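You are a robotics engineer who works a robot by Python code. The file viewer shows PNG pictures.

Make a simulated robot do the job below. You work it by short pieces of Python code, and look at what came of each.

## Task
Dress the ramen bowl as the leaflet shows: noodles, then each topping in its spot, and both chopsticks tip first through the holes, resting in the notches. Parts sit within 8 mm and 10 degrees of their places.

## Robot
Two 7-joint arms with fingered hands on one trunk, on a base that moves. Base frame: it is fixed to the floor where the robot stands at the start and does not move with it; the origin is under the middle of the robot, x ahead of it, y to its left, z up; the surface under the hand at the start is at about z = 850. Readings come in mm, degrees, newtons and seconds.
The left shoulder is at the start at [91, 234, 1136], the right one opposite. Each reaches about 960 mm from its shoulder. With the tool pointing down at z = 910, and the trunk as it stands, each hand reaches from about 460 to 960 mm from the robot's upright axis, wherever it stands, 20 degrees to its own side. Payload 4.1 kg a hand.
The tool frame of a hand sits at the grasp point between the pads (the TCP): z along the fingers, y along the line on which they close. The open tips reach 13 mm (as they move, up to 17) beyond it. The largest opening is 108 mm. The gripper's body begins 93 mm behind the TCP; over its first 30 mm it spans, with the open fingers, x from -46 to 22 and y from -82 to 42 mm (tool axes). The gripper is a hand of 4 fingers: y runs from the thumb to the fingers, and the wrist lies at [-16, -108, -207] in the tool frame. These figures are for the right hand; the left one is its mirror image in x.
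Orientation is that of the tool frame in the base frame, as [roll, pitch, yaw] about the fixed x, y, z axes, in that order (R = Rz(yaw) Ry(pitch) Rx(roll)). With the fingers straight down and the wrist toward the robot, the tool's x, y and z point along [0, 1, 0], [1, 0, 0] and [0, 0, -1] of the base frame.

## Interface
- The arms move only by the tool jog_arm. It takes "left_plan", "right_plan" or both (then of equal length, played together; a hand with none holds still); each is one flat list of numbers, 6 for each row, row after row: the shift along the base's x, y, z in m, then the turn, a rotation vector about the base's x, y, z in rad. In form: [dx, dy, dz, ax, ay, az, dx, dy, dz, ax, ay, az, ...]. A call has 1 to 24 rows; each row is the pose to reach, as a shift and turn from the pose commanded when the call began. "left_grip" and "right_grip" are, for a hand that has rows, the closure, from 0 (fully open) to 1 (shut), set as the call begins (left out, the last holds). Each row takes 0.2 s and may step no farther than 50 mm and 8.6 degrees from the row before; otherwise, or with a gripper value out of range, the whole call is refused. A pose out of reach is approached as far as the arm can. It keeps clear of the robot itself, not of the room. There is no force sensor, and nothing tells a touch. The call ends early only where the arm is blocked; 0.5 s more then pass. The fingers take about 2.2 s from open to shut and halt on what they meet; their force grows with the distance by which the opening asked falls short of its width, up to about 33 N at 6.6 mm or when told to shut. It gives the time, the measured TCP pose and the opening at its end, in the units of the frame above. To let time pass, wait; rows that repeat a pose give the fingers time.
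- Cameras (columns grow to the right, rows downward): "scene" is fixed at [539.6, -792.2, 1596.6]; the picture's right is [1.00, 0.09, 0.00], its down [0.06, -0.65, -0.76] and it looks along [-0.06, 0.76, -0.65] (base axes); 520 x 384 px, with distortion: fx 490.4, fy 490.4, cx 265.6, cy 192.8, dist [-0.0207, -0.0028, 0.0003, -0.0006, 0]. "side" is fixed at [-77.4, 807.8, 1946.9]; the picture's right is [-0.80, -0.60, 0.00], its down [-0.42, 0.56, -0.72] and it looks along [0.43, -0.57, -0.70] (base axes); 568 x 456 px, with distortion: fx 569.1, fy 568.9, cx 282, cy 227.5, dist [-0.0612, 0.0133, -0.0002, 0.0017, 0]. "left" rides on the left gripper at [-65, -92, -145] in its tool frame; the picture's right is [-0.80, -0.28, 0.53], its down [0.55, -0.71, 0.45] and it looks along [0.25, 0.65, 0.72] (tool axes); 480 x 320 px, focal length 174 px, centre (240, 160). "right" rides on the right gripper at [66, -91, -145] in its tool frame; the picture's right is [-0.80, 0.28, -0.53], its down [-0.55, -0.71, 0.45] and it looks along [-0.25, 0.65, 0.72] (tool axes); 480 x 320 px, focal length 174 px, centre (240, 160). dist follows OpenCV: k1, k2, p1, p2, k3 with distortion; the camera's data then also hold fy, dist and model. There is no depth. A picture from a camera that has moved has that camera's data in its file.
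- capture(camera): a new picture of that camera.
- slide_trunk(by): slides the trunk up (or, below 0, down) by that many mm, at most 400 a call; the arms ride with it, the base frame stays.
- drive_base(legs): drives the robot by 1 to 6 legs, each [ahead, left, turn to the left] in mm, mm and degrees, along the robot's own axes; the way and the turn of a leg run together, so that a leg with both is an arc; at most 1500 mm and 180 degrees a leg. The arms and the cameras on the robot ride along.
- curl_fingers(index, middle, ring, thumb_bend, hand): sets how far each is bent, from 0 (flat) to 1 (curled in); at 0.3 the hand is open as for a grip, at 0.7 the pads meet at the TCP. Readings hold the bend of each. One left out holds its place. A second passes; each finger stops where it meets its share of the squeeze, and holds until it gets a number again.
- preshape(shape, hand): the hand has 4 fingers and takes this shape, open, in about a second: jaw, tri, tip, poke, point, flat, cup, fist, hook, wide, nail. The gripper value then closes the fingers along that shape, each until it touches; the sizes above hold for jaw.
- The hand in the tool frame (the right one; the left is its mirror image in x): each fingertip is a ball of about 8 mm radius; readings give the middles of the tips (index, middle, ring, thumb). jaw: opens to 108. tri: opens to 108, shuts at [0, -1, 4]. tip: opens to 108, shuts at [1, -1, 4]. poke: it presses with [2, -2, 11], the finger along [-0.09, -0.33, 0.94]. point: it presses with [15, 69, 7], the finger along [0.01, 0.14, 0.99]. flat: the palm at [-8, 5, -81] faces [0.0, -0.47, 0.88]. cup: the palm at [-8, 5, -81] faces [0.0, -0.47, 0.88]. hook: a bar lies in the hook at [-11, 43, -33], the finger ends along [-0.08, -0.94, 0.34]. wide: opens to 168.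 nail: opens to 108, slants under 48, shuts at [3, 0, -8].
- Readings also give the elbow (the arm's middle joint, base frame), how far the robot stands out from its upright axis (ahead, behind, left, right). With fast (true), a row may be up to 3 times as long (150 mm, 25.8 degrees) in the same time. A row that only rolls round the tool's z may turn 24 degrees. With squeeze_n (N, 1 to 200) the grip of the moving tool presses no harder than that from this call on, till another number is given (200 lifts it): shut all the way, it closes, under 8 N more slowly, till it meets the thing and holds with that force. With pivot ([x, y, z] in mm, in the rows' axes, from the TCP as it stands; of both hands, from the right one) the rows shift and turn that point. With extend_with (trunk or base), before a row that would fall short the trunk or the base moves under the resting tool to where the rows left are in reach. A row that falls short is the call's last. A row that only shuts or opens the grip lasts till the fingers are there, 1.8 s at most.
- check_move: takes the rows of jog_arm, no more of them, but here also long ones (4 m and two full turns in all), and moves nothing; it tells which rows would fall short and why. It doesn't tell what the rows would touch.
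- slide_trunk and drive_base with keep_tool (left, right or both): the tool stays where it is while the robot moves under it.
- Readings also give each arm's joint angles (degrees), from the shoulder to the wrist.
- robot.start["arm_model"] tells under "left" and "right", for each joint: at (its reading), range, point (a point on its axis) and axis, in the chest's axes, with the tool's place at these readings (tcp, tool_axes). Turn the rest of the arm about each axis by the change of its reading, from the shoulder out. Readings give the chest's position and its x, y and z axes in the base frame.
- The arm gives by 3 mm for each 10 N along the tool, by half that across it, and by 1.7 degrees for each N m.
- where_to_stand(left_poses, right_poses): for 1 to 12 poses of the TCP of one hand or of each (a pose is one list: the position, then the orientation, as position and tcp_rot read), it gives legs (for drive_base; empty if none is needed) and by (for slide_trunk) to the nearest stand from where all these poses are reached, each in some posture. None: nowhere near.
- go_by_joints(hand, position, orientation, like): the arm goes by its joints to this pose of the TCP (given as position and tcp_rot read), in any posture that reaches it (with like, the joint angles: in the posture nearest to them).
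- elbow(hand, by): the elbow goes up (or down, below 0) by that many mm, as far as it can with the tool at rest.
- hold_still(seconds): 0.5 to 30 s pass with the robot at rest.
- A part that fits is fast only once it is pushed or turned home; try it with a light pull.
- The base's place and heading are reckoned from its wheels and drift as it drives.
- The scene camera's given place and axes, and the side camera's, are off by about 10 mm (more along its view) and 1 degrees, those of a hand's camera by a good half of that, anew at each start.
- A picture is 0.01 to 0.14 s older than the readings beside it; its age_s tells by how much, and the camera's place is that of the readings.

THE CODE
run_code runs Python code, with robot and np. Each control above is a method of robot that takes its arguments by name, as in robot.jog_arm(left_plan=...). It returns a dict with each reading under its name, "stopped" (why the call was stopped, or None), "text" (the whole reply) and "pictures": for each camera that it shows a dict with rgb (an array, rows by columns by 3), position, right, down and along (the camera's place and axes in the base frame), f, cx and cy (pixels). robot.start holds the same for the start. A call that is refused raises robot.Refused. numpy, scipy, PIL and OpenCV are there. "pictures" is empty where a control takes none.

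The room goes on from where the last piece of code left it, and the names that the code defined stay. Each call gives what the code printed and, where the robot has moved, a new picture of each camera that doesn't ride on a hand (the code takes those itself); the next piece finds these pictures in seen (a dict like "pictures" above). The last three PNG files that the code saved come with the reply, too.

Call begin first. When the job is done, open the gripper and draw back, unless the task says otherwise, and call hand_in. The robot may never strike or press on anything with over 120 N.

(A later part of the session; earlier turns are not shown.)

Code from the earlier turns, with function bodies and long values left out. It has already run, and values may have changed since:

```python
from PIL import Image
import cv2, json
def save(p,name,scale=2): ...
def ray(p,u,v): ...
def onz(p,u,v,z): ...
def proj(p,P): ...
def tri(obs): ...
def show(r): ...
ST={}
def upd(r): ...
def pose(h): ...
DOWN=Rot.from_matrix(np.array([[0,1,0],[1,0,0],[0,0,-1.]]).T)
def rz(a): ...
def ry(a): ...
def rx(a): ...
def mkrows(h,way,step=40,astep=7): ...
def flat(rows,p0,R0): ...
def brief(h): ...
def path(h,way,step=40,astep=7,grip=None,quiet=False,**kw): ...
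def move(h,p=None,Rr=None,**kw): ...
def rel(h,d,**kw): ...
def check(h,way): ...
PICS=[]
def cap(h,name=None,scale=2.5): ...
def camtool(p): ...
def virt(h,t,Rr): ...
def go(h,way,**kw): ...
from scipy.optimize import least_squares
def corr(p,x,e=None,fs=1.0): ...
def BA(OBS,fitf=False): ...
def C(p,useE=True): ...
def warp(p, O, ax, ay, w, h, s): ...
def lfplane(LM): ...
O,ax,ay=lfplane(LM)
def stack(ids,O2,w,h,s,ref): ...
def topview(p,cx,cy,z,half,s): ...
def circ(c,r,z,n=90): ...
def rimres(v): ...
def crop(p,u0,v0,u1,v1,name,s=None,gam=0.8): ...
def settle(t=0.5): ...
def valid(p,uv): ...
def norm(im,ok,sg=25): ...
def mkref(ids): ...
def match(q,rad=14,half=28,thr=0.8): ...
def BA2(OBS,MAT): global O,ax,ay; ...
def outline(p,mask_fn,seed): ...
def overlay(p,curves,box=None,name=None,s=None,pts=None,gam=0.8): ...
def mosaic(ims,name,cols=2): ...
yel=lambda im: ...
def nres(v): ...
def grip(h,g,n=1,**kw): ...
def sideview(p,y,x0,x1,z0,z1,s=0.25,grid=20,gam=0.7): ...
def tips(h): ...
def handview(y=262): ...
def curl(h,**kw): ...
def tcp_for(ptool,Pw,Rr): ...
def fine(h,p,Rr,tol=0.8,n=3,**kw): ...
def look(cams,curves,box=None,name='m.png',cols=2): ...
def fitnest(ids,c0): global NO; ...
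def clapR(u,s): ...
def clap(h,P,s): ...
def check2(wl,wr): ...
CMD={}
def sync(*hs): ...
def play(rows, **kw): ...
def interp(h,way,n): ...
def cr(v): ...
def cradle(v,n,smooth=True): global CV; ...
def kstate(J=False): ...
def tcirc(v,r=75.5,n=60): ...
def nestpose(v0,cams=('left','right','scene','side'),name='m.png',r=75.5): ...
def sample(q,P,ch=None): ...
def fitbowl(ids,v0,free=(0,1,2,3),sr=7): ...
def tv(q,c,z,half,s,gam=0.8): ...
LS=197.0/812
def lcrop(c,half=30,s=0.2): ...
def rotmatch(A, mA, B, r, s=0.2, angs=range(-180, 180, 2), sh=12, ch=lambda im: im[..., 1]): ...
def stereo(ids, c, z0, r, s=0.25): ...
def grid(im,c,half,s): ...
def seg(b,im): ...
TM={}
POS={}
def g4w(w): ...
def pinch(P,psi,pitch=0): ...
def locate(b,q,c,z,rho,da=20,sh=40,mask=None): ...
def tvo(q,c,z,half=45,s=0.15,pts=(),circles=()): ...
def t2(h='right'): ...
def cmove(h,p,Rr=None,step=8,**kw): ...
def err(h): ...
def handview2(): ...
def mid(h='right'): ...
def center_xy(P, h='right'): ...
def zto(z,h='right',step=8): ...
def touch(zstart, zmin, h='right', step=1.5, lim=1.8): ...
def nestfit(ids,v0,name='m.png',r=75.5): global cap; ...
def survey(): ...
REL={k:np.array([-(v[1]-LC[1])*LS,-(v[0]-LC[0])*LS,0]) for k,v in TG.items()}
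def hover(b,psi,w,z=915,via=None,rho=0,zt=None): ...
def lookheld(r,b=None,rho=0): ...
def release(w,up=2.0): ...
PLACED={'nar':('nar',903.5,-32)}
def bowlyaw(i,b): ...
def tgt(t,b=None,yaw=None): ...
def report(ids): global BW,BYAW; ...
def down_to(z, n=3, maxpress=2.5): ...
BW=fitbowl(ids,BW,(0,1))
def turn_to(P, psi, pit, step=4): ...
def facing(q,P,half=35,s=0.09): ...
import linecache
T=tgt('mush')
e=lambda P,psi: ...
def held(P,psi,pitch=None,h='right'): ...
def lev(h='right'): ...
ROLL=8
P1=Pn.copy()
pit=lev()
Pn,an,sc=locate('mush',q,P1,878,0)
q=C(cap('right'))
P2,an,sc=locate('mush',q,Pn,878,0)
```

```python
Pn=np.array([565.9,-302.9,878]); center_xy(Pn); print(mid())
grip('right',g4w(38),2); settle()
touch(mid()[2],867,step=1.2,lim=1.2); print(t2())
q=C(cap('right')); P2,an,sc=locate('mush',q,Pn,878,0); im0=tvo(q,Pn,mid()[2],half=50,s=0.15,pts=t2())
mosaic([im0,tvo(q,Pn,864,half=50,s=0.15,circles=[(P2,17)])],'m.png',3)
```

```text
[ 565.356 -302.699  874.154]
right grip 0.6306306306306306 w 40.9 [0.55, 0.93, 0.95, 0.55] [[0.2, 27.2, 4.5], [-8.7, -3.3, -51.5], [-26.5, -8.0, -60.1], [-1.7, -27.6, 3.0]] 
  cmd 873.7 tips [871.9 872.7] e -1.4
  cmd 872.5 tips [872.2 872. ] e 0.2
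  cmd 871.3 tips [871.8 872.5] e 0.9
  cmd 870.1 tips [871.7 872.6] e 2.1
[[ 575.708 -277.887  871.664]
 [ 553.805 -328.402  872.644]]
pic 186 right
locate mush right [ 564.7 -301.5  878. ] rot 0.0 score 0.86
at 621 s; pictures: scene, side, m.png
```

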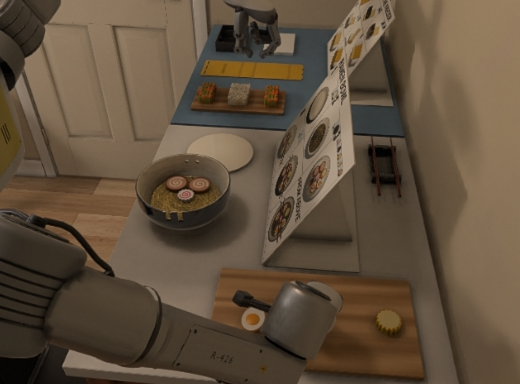

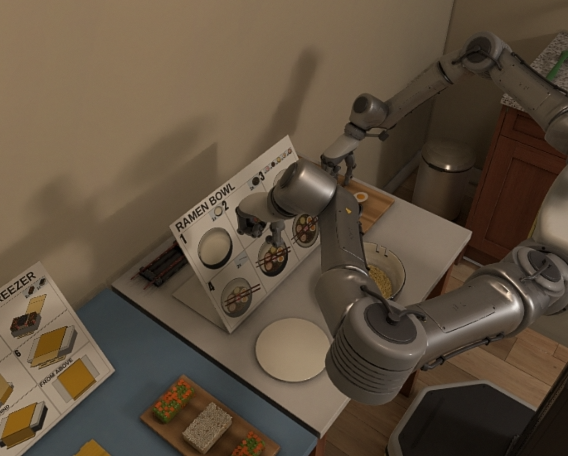

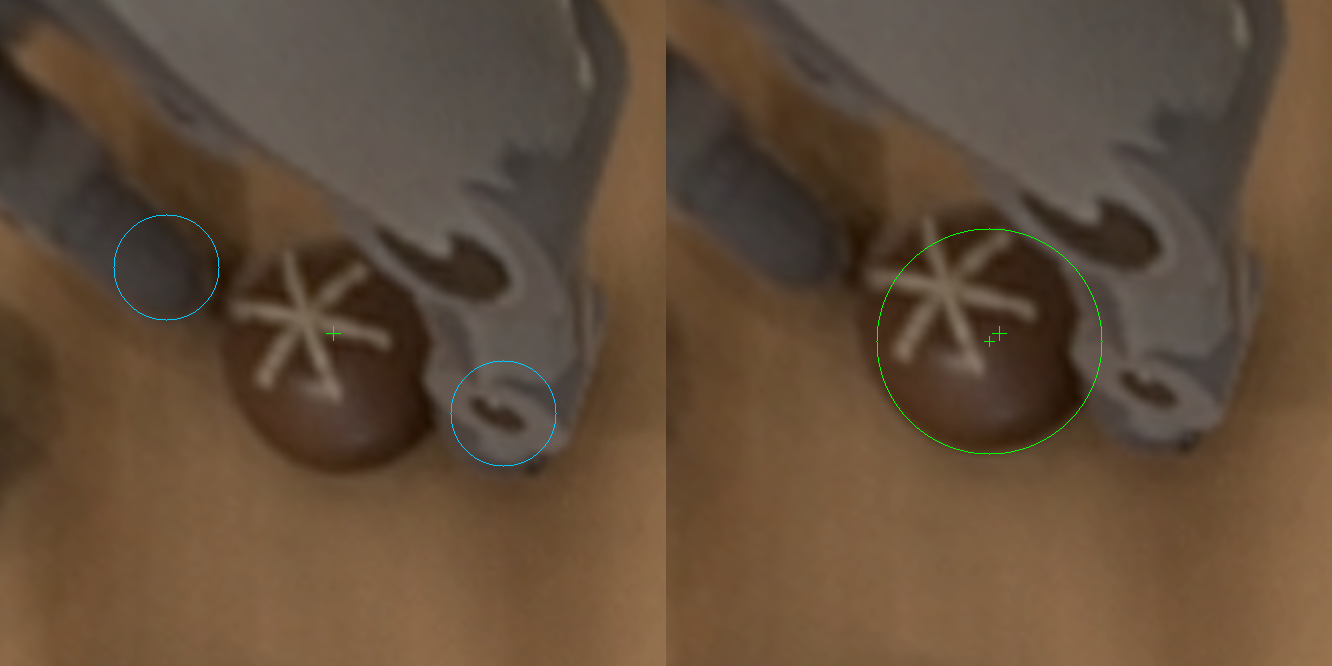

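```python
cmove('right',CMD['right'][0]+[0,0,1.0]); grip('right',1.0,1,squeeze_n=5); settle(0.7); print(ST['right_width'],t2(),err('right'))
cmove('right',CMD['right'][0]+[0,0,12],step=4)
for k in range(4): print(ST['clock'],ST['right_width'],ST['right_fingertips'][0],ST['right_fingertips'][3]); settle(1.5)
q=C(cap('right')); M=mid(); print(M)
mosaic([tvo(q,M,M[2]+6,half=50,s=0.15,pts=t2()),facing(q,M)],'m.png',3)
```

```text
right grip 1.0 w 30.6 [0.61, 0.96, 0.98, 0.58] [[0.6, 19.9, 3.7], [-8.7, -3.3, -56.5], [-27.7, -6.5, -64.1], [-1.2, -24.3, 3.0]] 
28.4 [[ 571.654 -285.22   874.121]
 [ 554.528 -326.936  873.885]] (array([ 0.2, -1.6,  3.1]), array([-0.3,  0. , -0.1]))
625.0 28.3 [0.5, 20.6, 3.2] [-0.9, -22.6, 3.1]
626.5 29.3 [0.5, 20.6, 3.2] [-0.9, -22.6, 3.1]
628.0 29.0 [0.5, 20.6, 3.2] [-1.0, -23.6, 2.8]
629.5 29.4 [0.1, 21.1, 4.6] [-1.0, -23.6, 2.8]
pic 187 right
[ 563.273 -303.703  882.55 ]
at 631 s; pictures: scene, side, m.png
```

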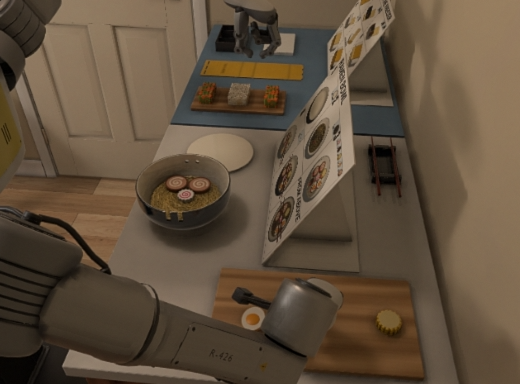

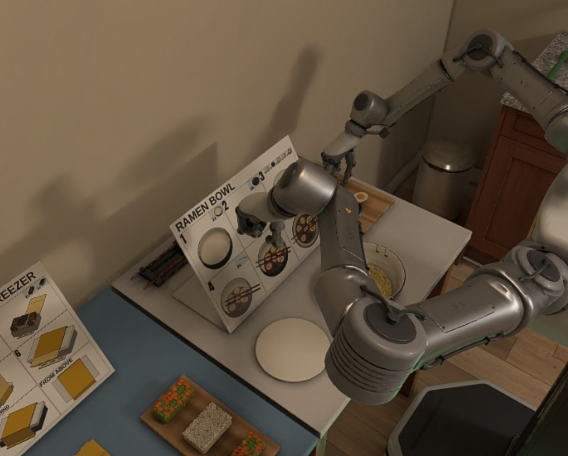

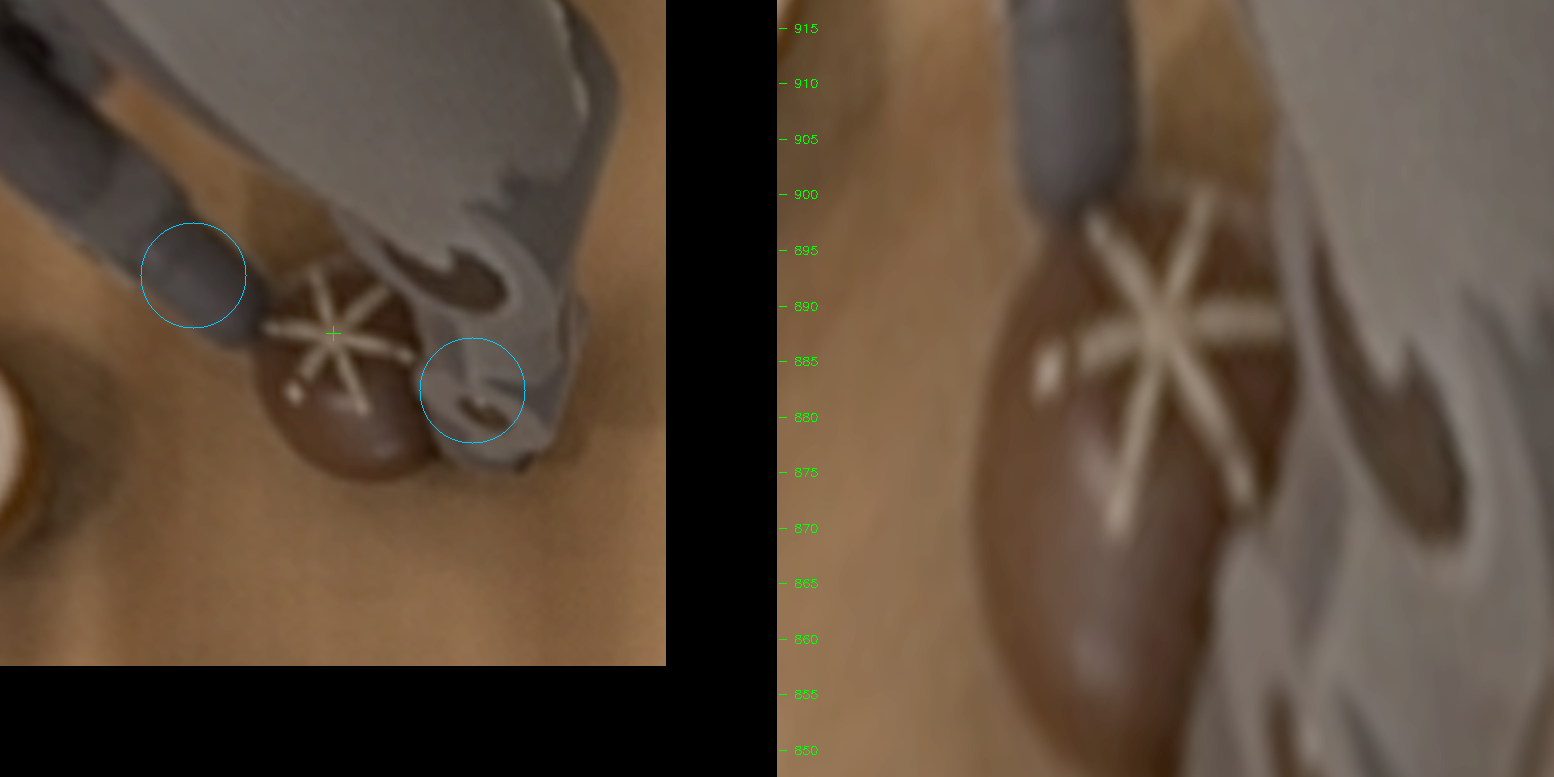

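```python
def toolview(p,z=9,half=40,s=0.15):
    q=C(p); t,Rr=p['tcp']; n=int(2*half/s); X,Y,Z=Rr.as_matrix().T
    im,_=warp(q,t+Z*z+Y*half+X*half,-X,-Y,n,n,s); im=np.clip((im/255.)**.7*300,0,255).astype(np.uint8)
    cv2.drawMarker(im,(n//2,n//2),(0,255,0),0,14,1); return im
im0=toolview(PICS[187],-3)
cmove('right',CMD['right'][0]+[0,0,18],step=5); settle(); print(ST['right_width'])
psi=64-14.4+60; print(check('right',[held([545,-290,905],psi,pit),held([400,-170,915],psi,pit)]))
p,Rr=held([545,-290,905],psi,pit); cmove('right',p,Rr,step=3.5); settle(); print(ST['right_width'],mid())
mosaic([im0,toolview(cap('right'),-3)],'m.png')
```

```text
29.8
every row is in reach
right fingertips at the last pose, as now bent (base frame): [[392.0, -150.0, 915.0], [417.0, -166.0, 978.0], [435.0, -163.0, 983.0], [408.0, -191.0, 915.0]]
28.4 [ 545.719 -289.659  904.536]
pic 188 right
at 637 s; pictures: scene, side, m.png
```

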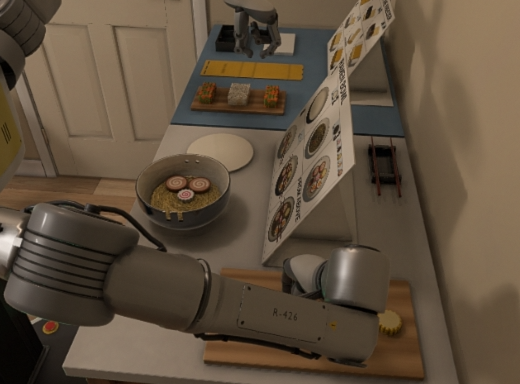

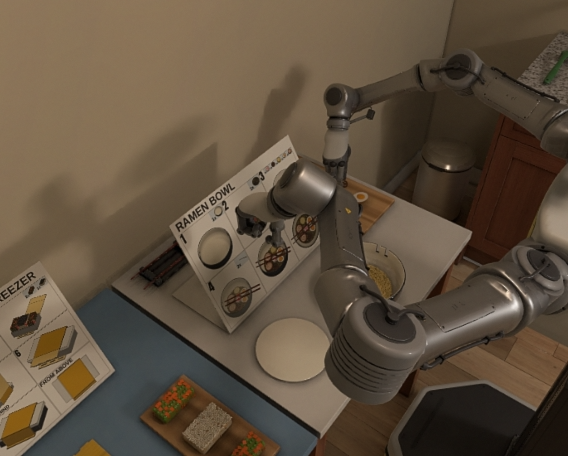

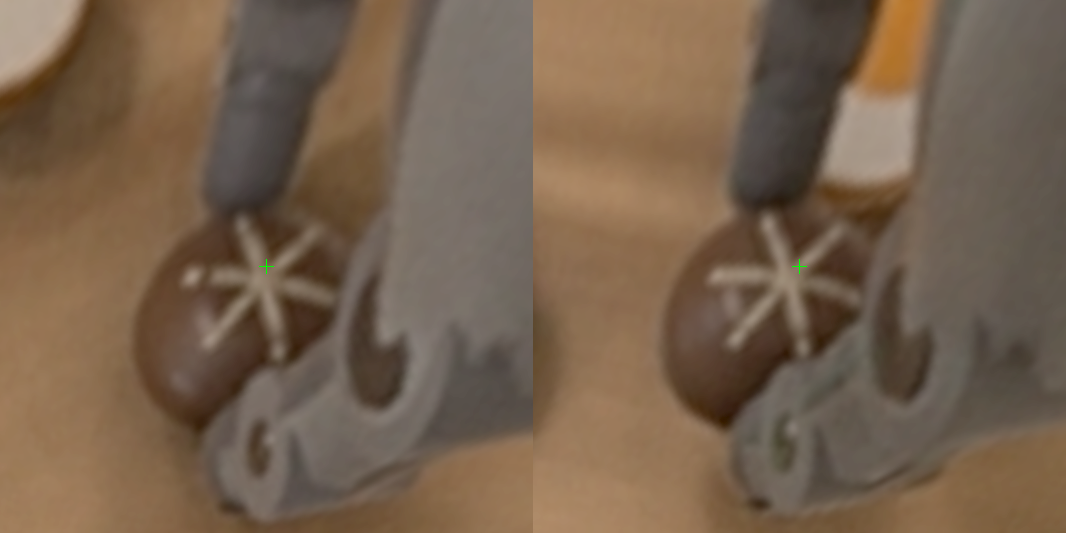

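```python
TG=tgt('mush')+[1.0,0,0]
way=[held([440,-240,915],psi,pit),held([335,-190,925],psi,pit),held([310,-165,968],psi,pit),held([TG[0]+8,TG[1]-8,968],psi,pit),held([TG[0]+4,TG[1]-3,935],psi,pit)]
go('right',way,step=16,astep=3); settle(); print(ST['right_width'],mid())
sync('right')
p=cap('right'); q=C(p); b=fitbowl([p['id']],BW,(0,1))
mosaic([toolview(p,-3),tvo(q,BW,903.5,half=110,s=0.3,circles=[(tgt('nar'),18),(tgt('cA'),23.7),(tgt('cB'),23.7)],pts=t2()),overlay(C(cap('scene')),[circ(BW,97,943,40),t2()]),overlay(C(cap('side')),[circ(BW,97,943,40),t2()])],'m.png')
```

```text
right t 644.2 [260.7, -10.6, 938.3] [178.9, -7.7, -160.2] w 30.2 J [107.4, 27.1, -118.1, 106.7, -16.6, 20.4, 107.4] elb [331.3, -380.7, 1330.8] chest [-123.1, -139.6, 1197.0]  
29.0 [260.818 -12.317 935.439]
pic 189 right
bowl [303.9  -5.8  97.2 943. ] 24 0.29
pic 190 scene
pic 191 side
at 645 s; pictures: scene, side, m.png
```

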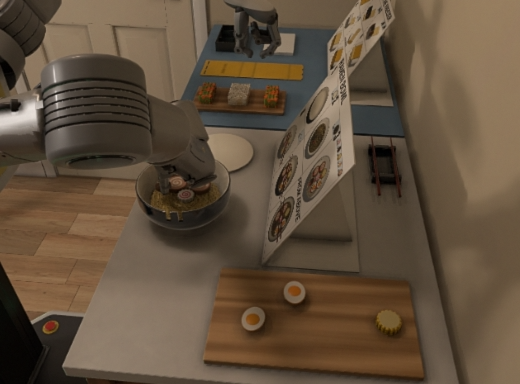

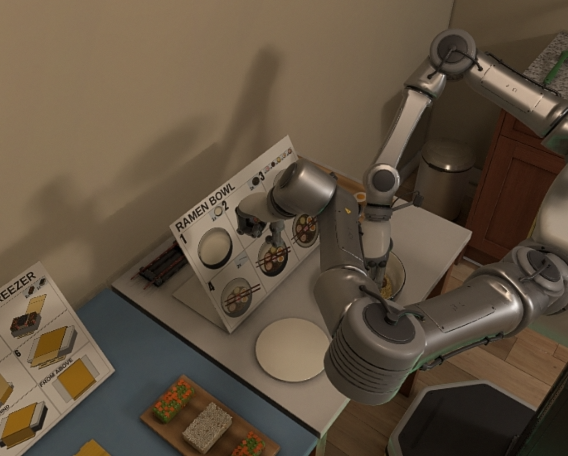

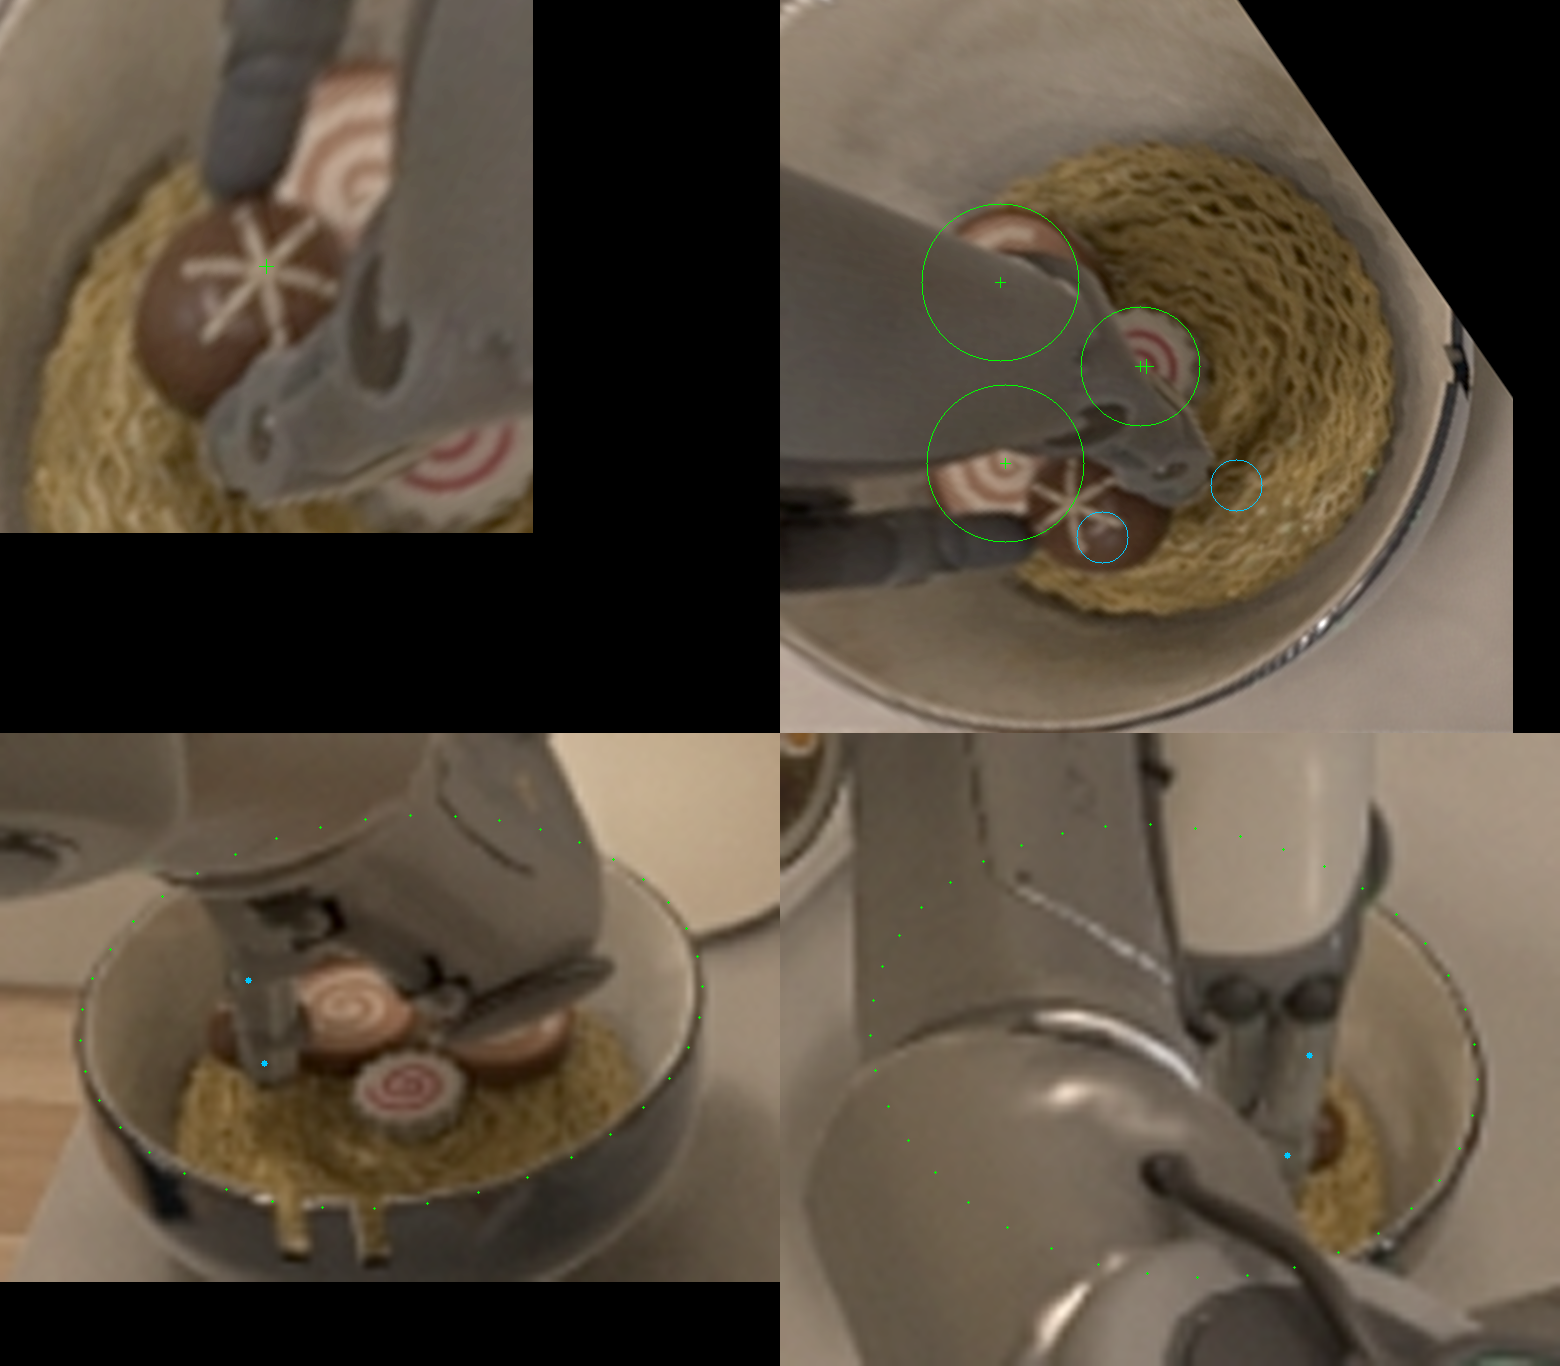

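```python
TG=tgt('mush')+[0.3,-0.3,0]
zto(916,step=5); center_xy(TG); zto(909,step=3); center_xy(TG); print(t2(),ST['right_width'])
down_to(904.2); p=cap('right'); im=toolview(p,-3)
release(37,up=0.0)
PLACED['mush']=('mush',908,-16)
go('right',[held([280,-30,1010],70,pit)],quiet=True)
res=report(survey())
```

```text
[[248.977  12.415 910.866]
 [264.006 -28.733 910.686]] 26.9
  tips [904.3 904.1] lag 0.3 w 27.9 mid [254.6  -7.  904.2]
pic 192 right
right grip 0.6396396396396397 w 38.9 [0.57, 0.99, 1.0, 0.54] [[0.3, 25.3, 4.0], [-8.0, -2.6, -60.7], [-27.2, -6.0, -69.1], [-2.0, -27.9, 2.7]] 
[[246.723  19.315 903.569]
 [266.865 -29.995 903.725]] (array([-0.2,  1.8,  0.9]), array([-0.2, -0.2, -0.1]))
pic 193 right
pic 194 right
bowl [304.5  -6.1  97.2 943. ] 133 0.28
bowl [304.2  -6.   97.2 943. ] 81 0.26
bowl [305.1  -6.   97.2 943. ] 51 0.27
bowl yaw [1.6 1.4]
locate nar right [304.5  -2.3 903.5] rot -28.499999999999794 score 0.97
locate c2 right [327.7  34.9 904. ] rot 6.500000000000206 score 0.97
locate c1 right [276.7  34.2 904. ] rot -40.4999999999998 score 0.97
locate mush right [256.6  -5.8 908. ] rot -12.499999999999794 score 0.85
locate nar right [305.2  -2.3 903.5] rot -28.499999999999794 score 0.97
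locate c2 right [328.2  34.6 904. ] rot 6.500000000000206 score 0.97
locate c1 right [277.3  34.  904. ] rot -40.4999999999998 score 0.96
locate mush right [257.6  -4.8 908. ] rot -12.499999999999794 score 0.8
ERR nar [[0.4, 2.0, 2.0, 1.0], [0.2, 2.0, 2.0, 1.0]]
ERR c2 [[-1.8, -2.8, 0.0, 1.0], [-2.2, -3.0, 0.0, 1.0]]
ERR c1 [[1.6, -2.0, 6.0, 1.0], [1.2, -2.2, 6.0, 1.0]]
ERR mush [[1.2, 2.4, 2.0, 0.8], [1.2, 3.4, 2.0, 0.8]]
at 664 s; pictures: scene, side, m.png
```

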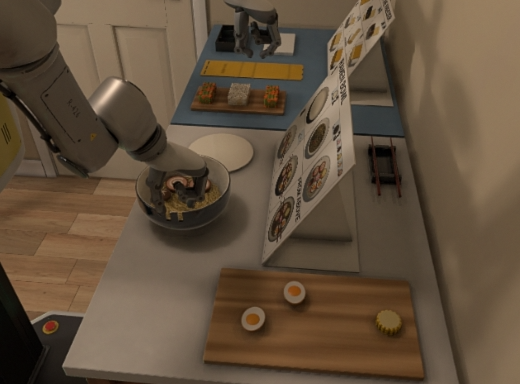

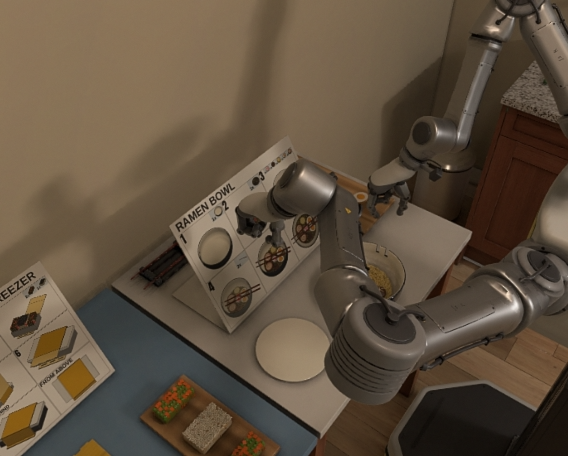

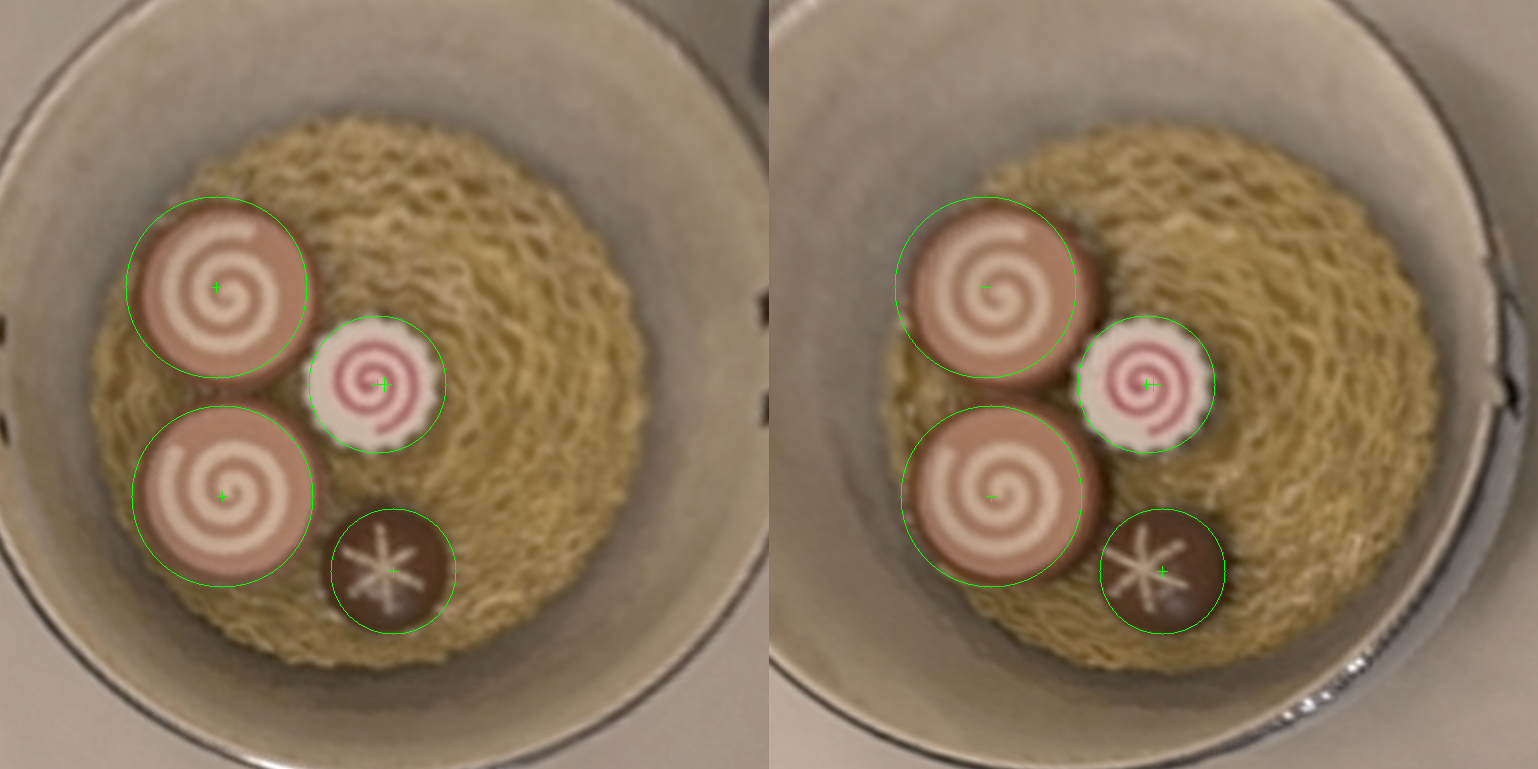

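```python
ROLL=0
Pn,an,pit,q=hover('e1',2,52,z=920,via=[held([450,-220,1000],15,-1)])
settle(); q=C(cap('right')); Pn,an,sc=locate('e1',q,Pn,881.5,0); print(t2())
mosaic([tvo(q,Pn,881.5,half=45,s=0.15,pts=t2()),TM['e1'].astype(np.uint8),TM['e2'].astype(np.uint8)],'m.png',3)
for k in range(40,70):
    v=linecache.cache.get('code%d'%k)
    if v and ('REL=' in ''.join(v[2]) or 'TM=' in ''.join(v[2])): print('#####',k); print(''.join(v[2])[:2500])
```

```text
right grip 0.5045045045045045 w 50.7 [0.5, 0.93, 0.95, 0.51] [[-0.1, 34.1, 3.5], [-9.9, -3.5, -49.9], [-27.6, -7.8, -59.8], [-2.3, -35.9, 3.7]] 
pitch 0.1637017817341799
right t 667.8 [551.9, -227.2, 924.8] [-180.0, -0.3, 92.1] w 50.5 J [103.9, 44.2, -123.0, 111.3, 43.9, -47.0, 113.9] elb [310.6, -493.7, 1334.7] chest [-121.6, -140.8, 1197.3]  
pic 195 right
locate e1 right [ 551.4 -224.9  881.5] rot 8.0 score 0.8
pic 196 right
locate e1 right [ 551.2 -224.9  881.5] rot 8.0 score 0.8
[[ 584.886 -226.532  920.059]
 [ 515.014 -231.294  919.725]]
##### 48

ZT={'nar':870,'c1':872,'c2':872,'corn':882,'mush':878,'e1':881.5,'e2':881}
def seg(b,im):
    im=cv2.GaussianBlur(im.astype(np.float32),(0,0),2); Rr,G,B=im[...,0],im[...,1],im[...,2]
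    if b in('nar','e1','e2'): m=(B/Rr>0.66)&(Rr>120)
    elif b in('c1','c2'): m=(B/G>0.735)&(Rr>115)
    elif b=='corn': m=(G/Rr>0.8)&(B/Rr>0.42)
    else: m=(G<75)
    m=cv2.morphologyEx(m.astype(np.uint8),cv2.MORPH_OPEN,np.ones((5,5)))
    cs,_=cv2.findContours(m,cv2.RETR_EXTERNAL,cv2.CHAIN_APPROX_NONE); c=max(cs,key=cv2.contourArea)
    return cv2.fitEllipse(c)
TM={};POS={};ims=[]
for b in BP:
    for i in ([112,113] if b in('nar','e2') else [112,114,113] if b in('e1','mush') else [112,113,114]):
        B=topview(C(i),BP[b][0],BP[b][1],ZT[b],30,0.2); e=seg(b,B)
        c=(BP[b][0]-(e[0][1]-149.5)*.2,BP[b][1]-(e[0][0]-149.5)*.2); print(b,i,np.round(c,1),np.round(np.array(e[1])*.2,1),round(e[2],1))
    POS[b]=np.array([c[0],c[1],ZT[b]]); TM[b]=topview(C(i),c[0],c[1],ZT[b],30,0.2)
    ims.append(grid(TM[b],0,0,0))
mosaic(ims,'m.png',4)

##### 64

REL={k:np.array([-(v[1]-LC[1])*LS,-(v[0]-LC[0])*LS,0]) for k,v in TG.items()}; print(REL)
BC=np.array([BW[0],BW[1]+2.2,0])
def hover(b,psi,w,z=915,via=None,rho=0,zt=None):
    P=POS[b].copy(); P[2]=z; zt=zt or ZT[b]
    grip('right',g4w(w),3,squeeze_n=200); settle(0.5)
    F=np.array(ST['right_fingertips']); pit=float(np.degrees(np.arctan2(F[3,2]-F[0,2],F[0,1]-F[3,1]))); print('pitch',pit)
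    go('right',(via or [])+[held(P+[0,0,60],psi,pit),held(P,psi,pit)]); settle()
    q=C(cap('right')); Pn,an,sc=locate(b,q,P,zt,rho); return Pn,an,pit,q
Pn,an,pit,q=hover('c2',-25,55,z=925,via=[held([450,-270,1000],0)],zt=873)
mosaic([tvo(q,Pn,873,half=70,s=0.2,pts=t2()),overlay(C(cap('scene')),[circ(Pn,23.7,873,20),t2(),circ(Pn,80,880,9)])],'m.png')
at 669 s; pictures: scene, side, m.png
```

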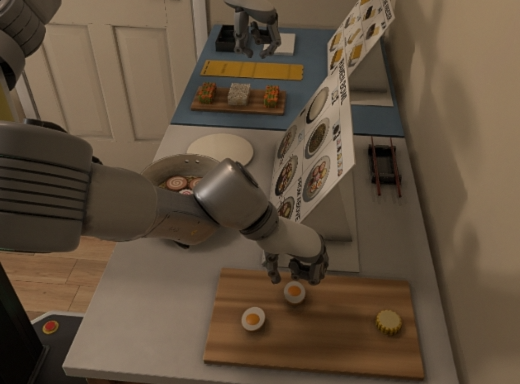

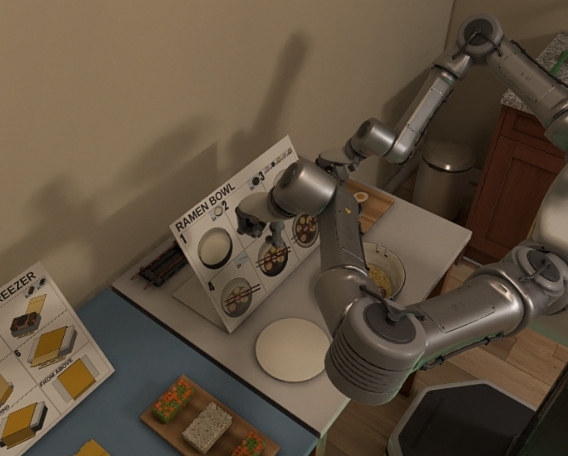

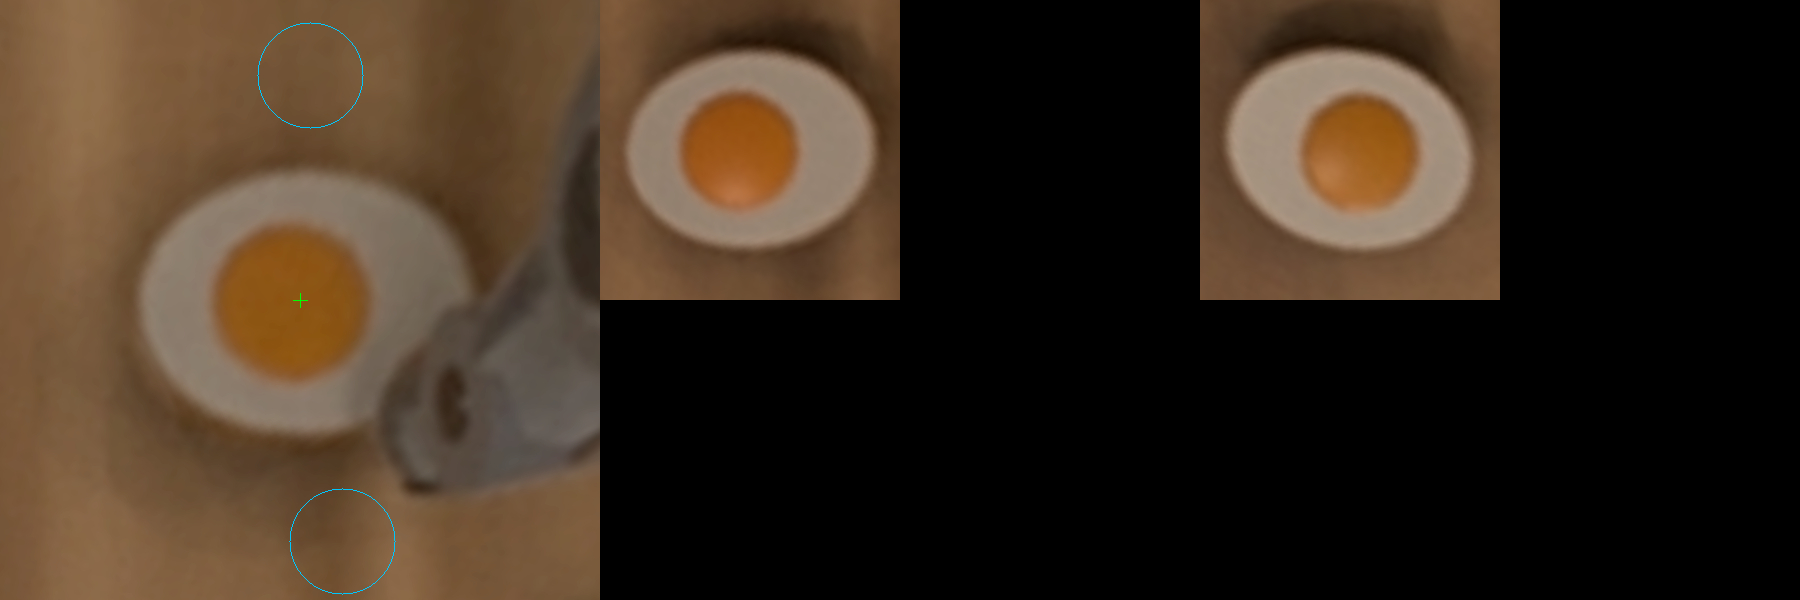

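View top.png

```text
The path top.png is not an absolute path, it should start with `/`. Maybe you meant /top.png?
```

```python
import os
Image.open('top.png').save('a.png'); Image.open('p3.png').save('b.png')
im,_=warp(C(2),O,ax,ay,1400,1010,0.3); Image.fromarray(np.clip((im/255)**0.8*310,0,255).astype(np.uint8)).save('c.png'); print(os.getcwd())
```

```text
/workdir/runs/start0
at 669 s; pictures: a.png, b.png, c.png
```

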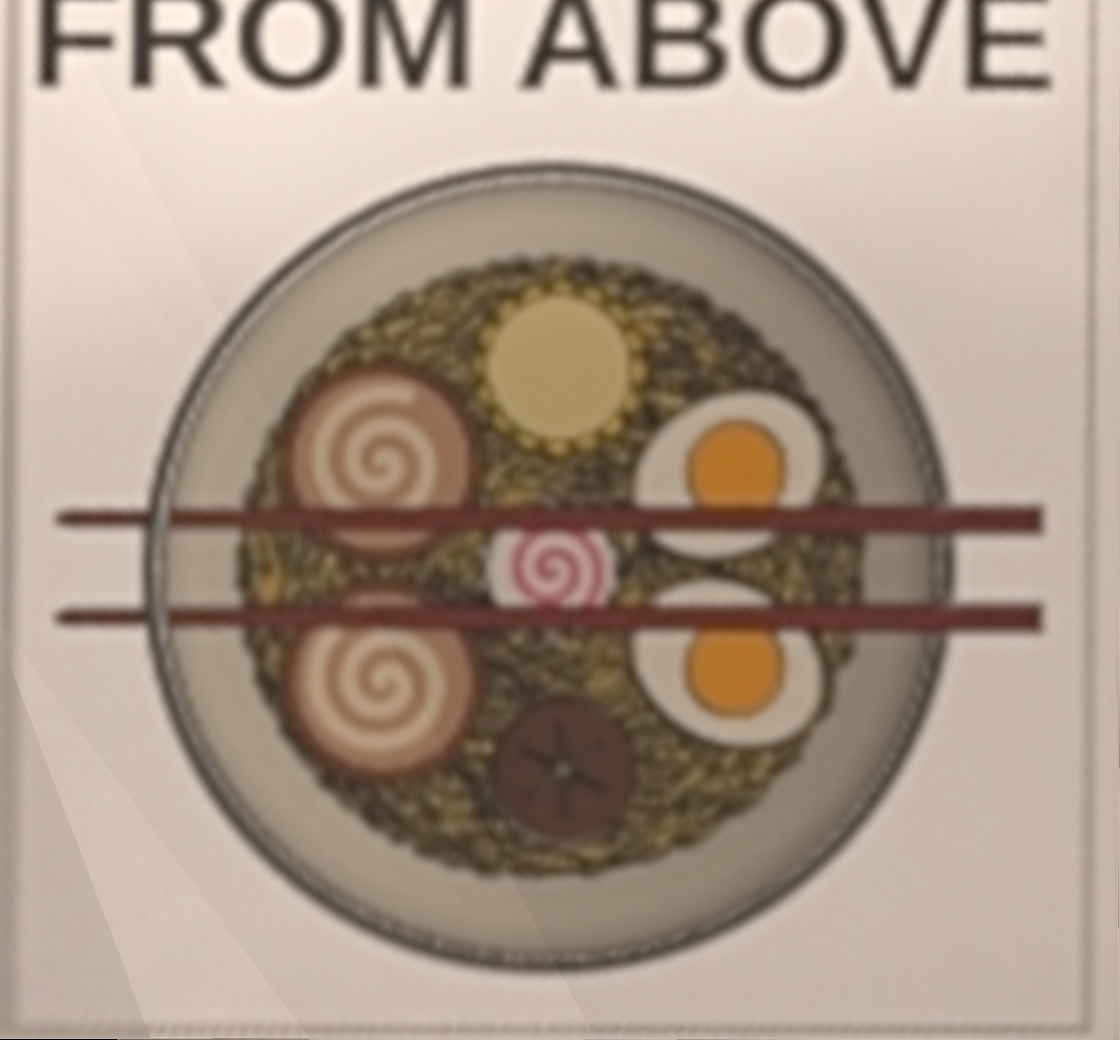

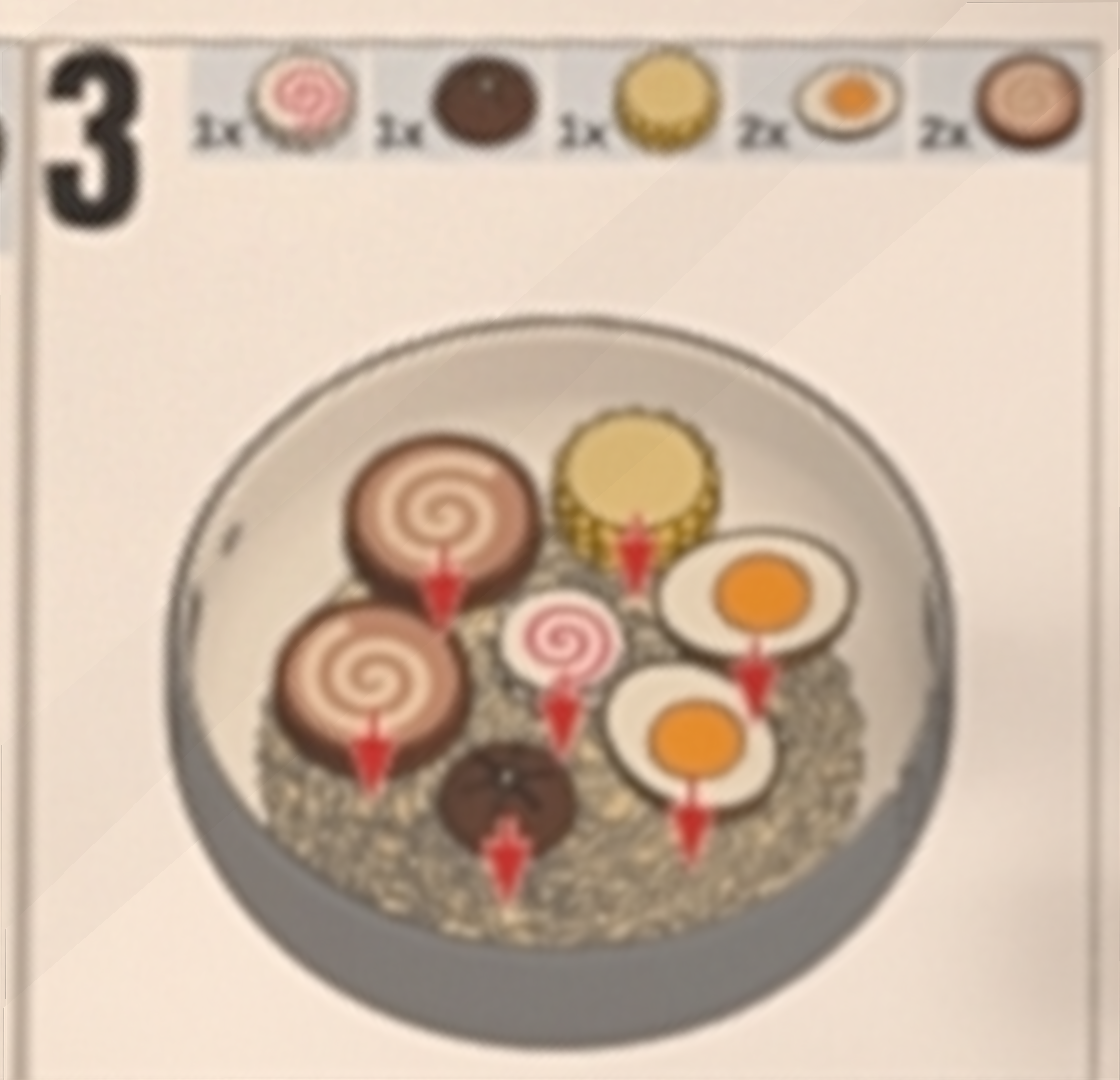

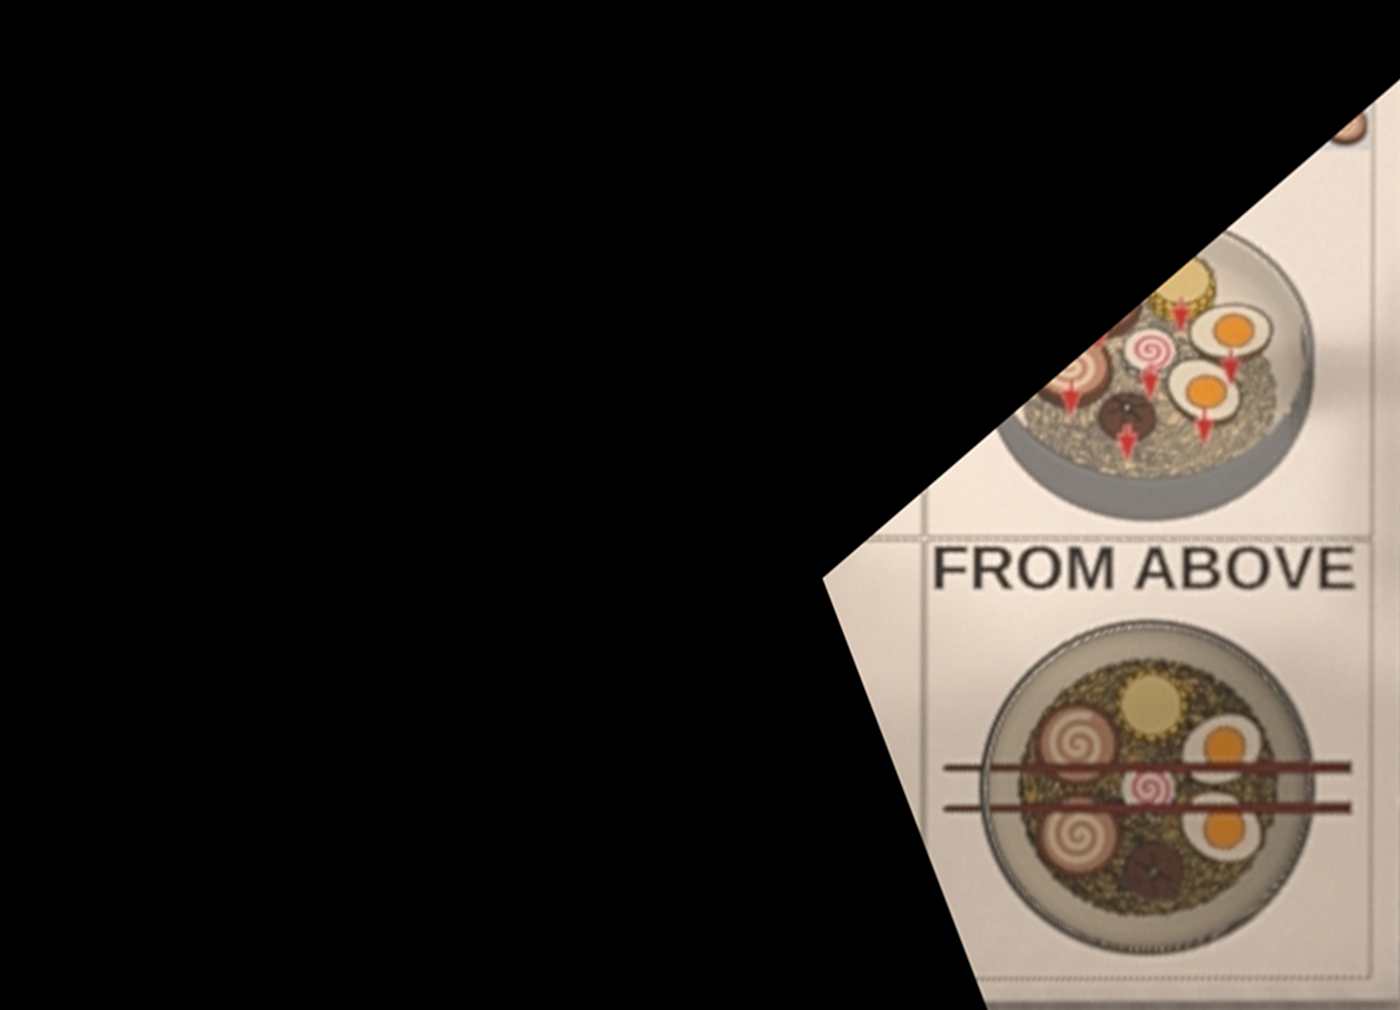

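```python
from scipy.ndimage import map_coordinates
def ellfit(im,s,th0,ab=(24.7,19.7),free_ab=False,sr=4.5,skip=None,draw=True):
    # im: top view (up=+x, left=+y) centred on the guess; returns dx,dy,theta
    n=im.shape[0]; B=cv2.GaussianBlur(im[...,2].astype(np.float32),(0,0),1.2); v=np.array([0,0,th0,*ab],float)
    def pts(v,t,d):
        c,s_=np.cos(np.radians(v[2])),np.sin(np.radians(v[2])); u=(v[3]+d)*np.cos(t); w=(v[4]+d)*np.sin(t)
        return v[0]+c*u-s_*w, v[1]+s_*u+c*w
    for it in range(3):
        t=np.radians(np.arange(0,360,4.))[:,None]; d=np.arange(-sr,sr+.01,.1)[None]
        X,Y=pts(v,t,d); I=map_coordinates(B,[n/2-.5-X/s,n/2-.5-Y/s],order=1); G=-(I[:,6:]-I[:,:-6]); j=G.argmax(1); g=G.max(1); k=np.arange(len(t))
        x,y=X[k,j+3],Y[k,j+3]; ok=g>0.45*np.median(g)
        if skip is not None: ok&=~skip(x,y)
        x,y=x[ok],y[ok]
        def r(p):
            w=v.copy(); w[:len(p)]=p; c,s_=np.cos(np.radians(w[2])),np.sin(np.radians(w[2])); u=c*(x-w[0])+s_*(y-w[1]); q_=-s_*(x-w[0])+c*(y-w[1])
            return (np.hypot(u/w[3],q_/w[4])-1)*22
        so=least_squares(r,v[:5 if free_ab else 3],loss='cauchy',f_scale=.3); v[:len(so.x)]=so.x; sr=max(2,sr*.6)
    out=np.ascontiguousarray(np.clip(im.astype(float)*1.3,0,255).astype(np.uint8))
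    X,Y=pts(v,np.radians(np.arange(0,360,6.)),0)
    for a,b in zip(X,Y): cv2.circle(out,(int(n/2-b/s),int(n/2-a/s)),1,(0,255,0),-1)
    return v,np.median(abs(so.fun)),out
def eggfit(q,c,z,th0,**kw):
    v,m,im=ellfit(topview(q,c[0],c[1],z,36,0.15),0.15,th0,**kw); P=np.array([c[0]+v[0],c[1]+v[1],z]); print('egg',P.round(1),'theta',v[2].round(1),v[3:].round(1),'res',round(m,2)); return P,v[2],im
ims=[]
for t,th in(('eA',-62),('eB',-118)):
    A,m=lcrop(TG_:={'eA':(728,474),'eB':(728,663)}[t],36,0.15)
    xs=(568-519)*LS-REL[t][0] if t=='eA' else (568-617)*LS-REL[t][0]
    v,r_,im=ellfit(A,0.15,th,free_ab=True,skip=lambda x,y:abs(x-xs)<5); print(t,v.round(1),r_); ims.append(im)
for i,k,th in((196,'e1',92),(181,'e1',92),(112,'e2',-104),(113,'e2',-104)):
    c=POS[k] if i>150 else POS[k]-[1.6,-2.9,0]
    P,th,im=eggfit(C(i),c,881.5,th,free_ab=True); ims.append(im)
mosaic(ims,'m.png',3)
```

```text
eA [ -0.2  -0.2 -61.9  24.   18.6] 0.13596296242910522
eB [  -0.1    0.  -118.8   23.8   18.6] 0.10590499141266618
egg [ 550.9 -225.8  881.5] theta 91.9 [24.8 19.6] res 0.18
egg [ 551.8 -225.4  881.5] theta 90.6 [24.7 19.7] res 0.12
egg [ 480.8 -287.8  881.5] theta -104.5 [24.8 19.6] res 0.19
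egg [ 482.1 -287.9  881.5] theta -104.3 [24.6 19.5] res 0.1
at 669 s; pictures: m.png
```

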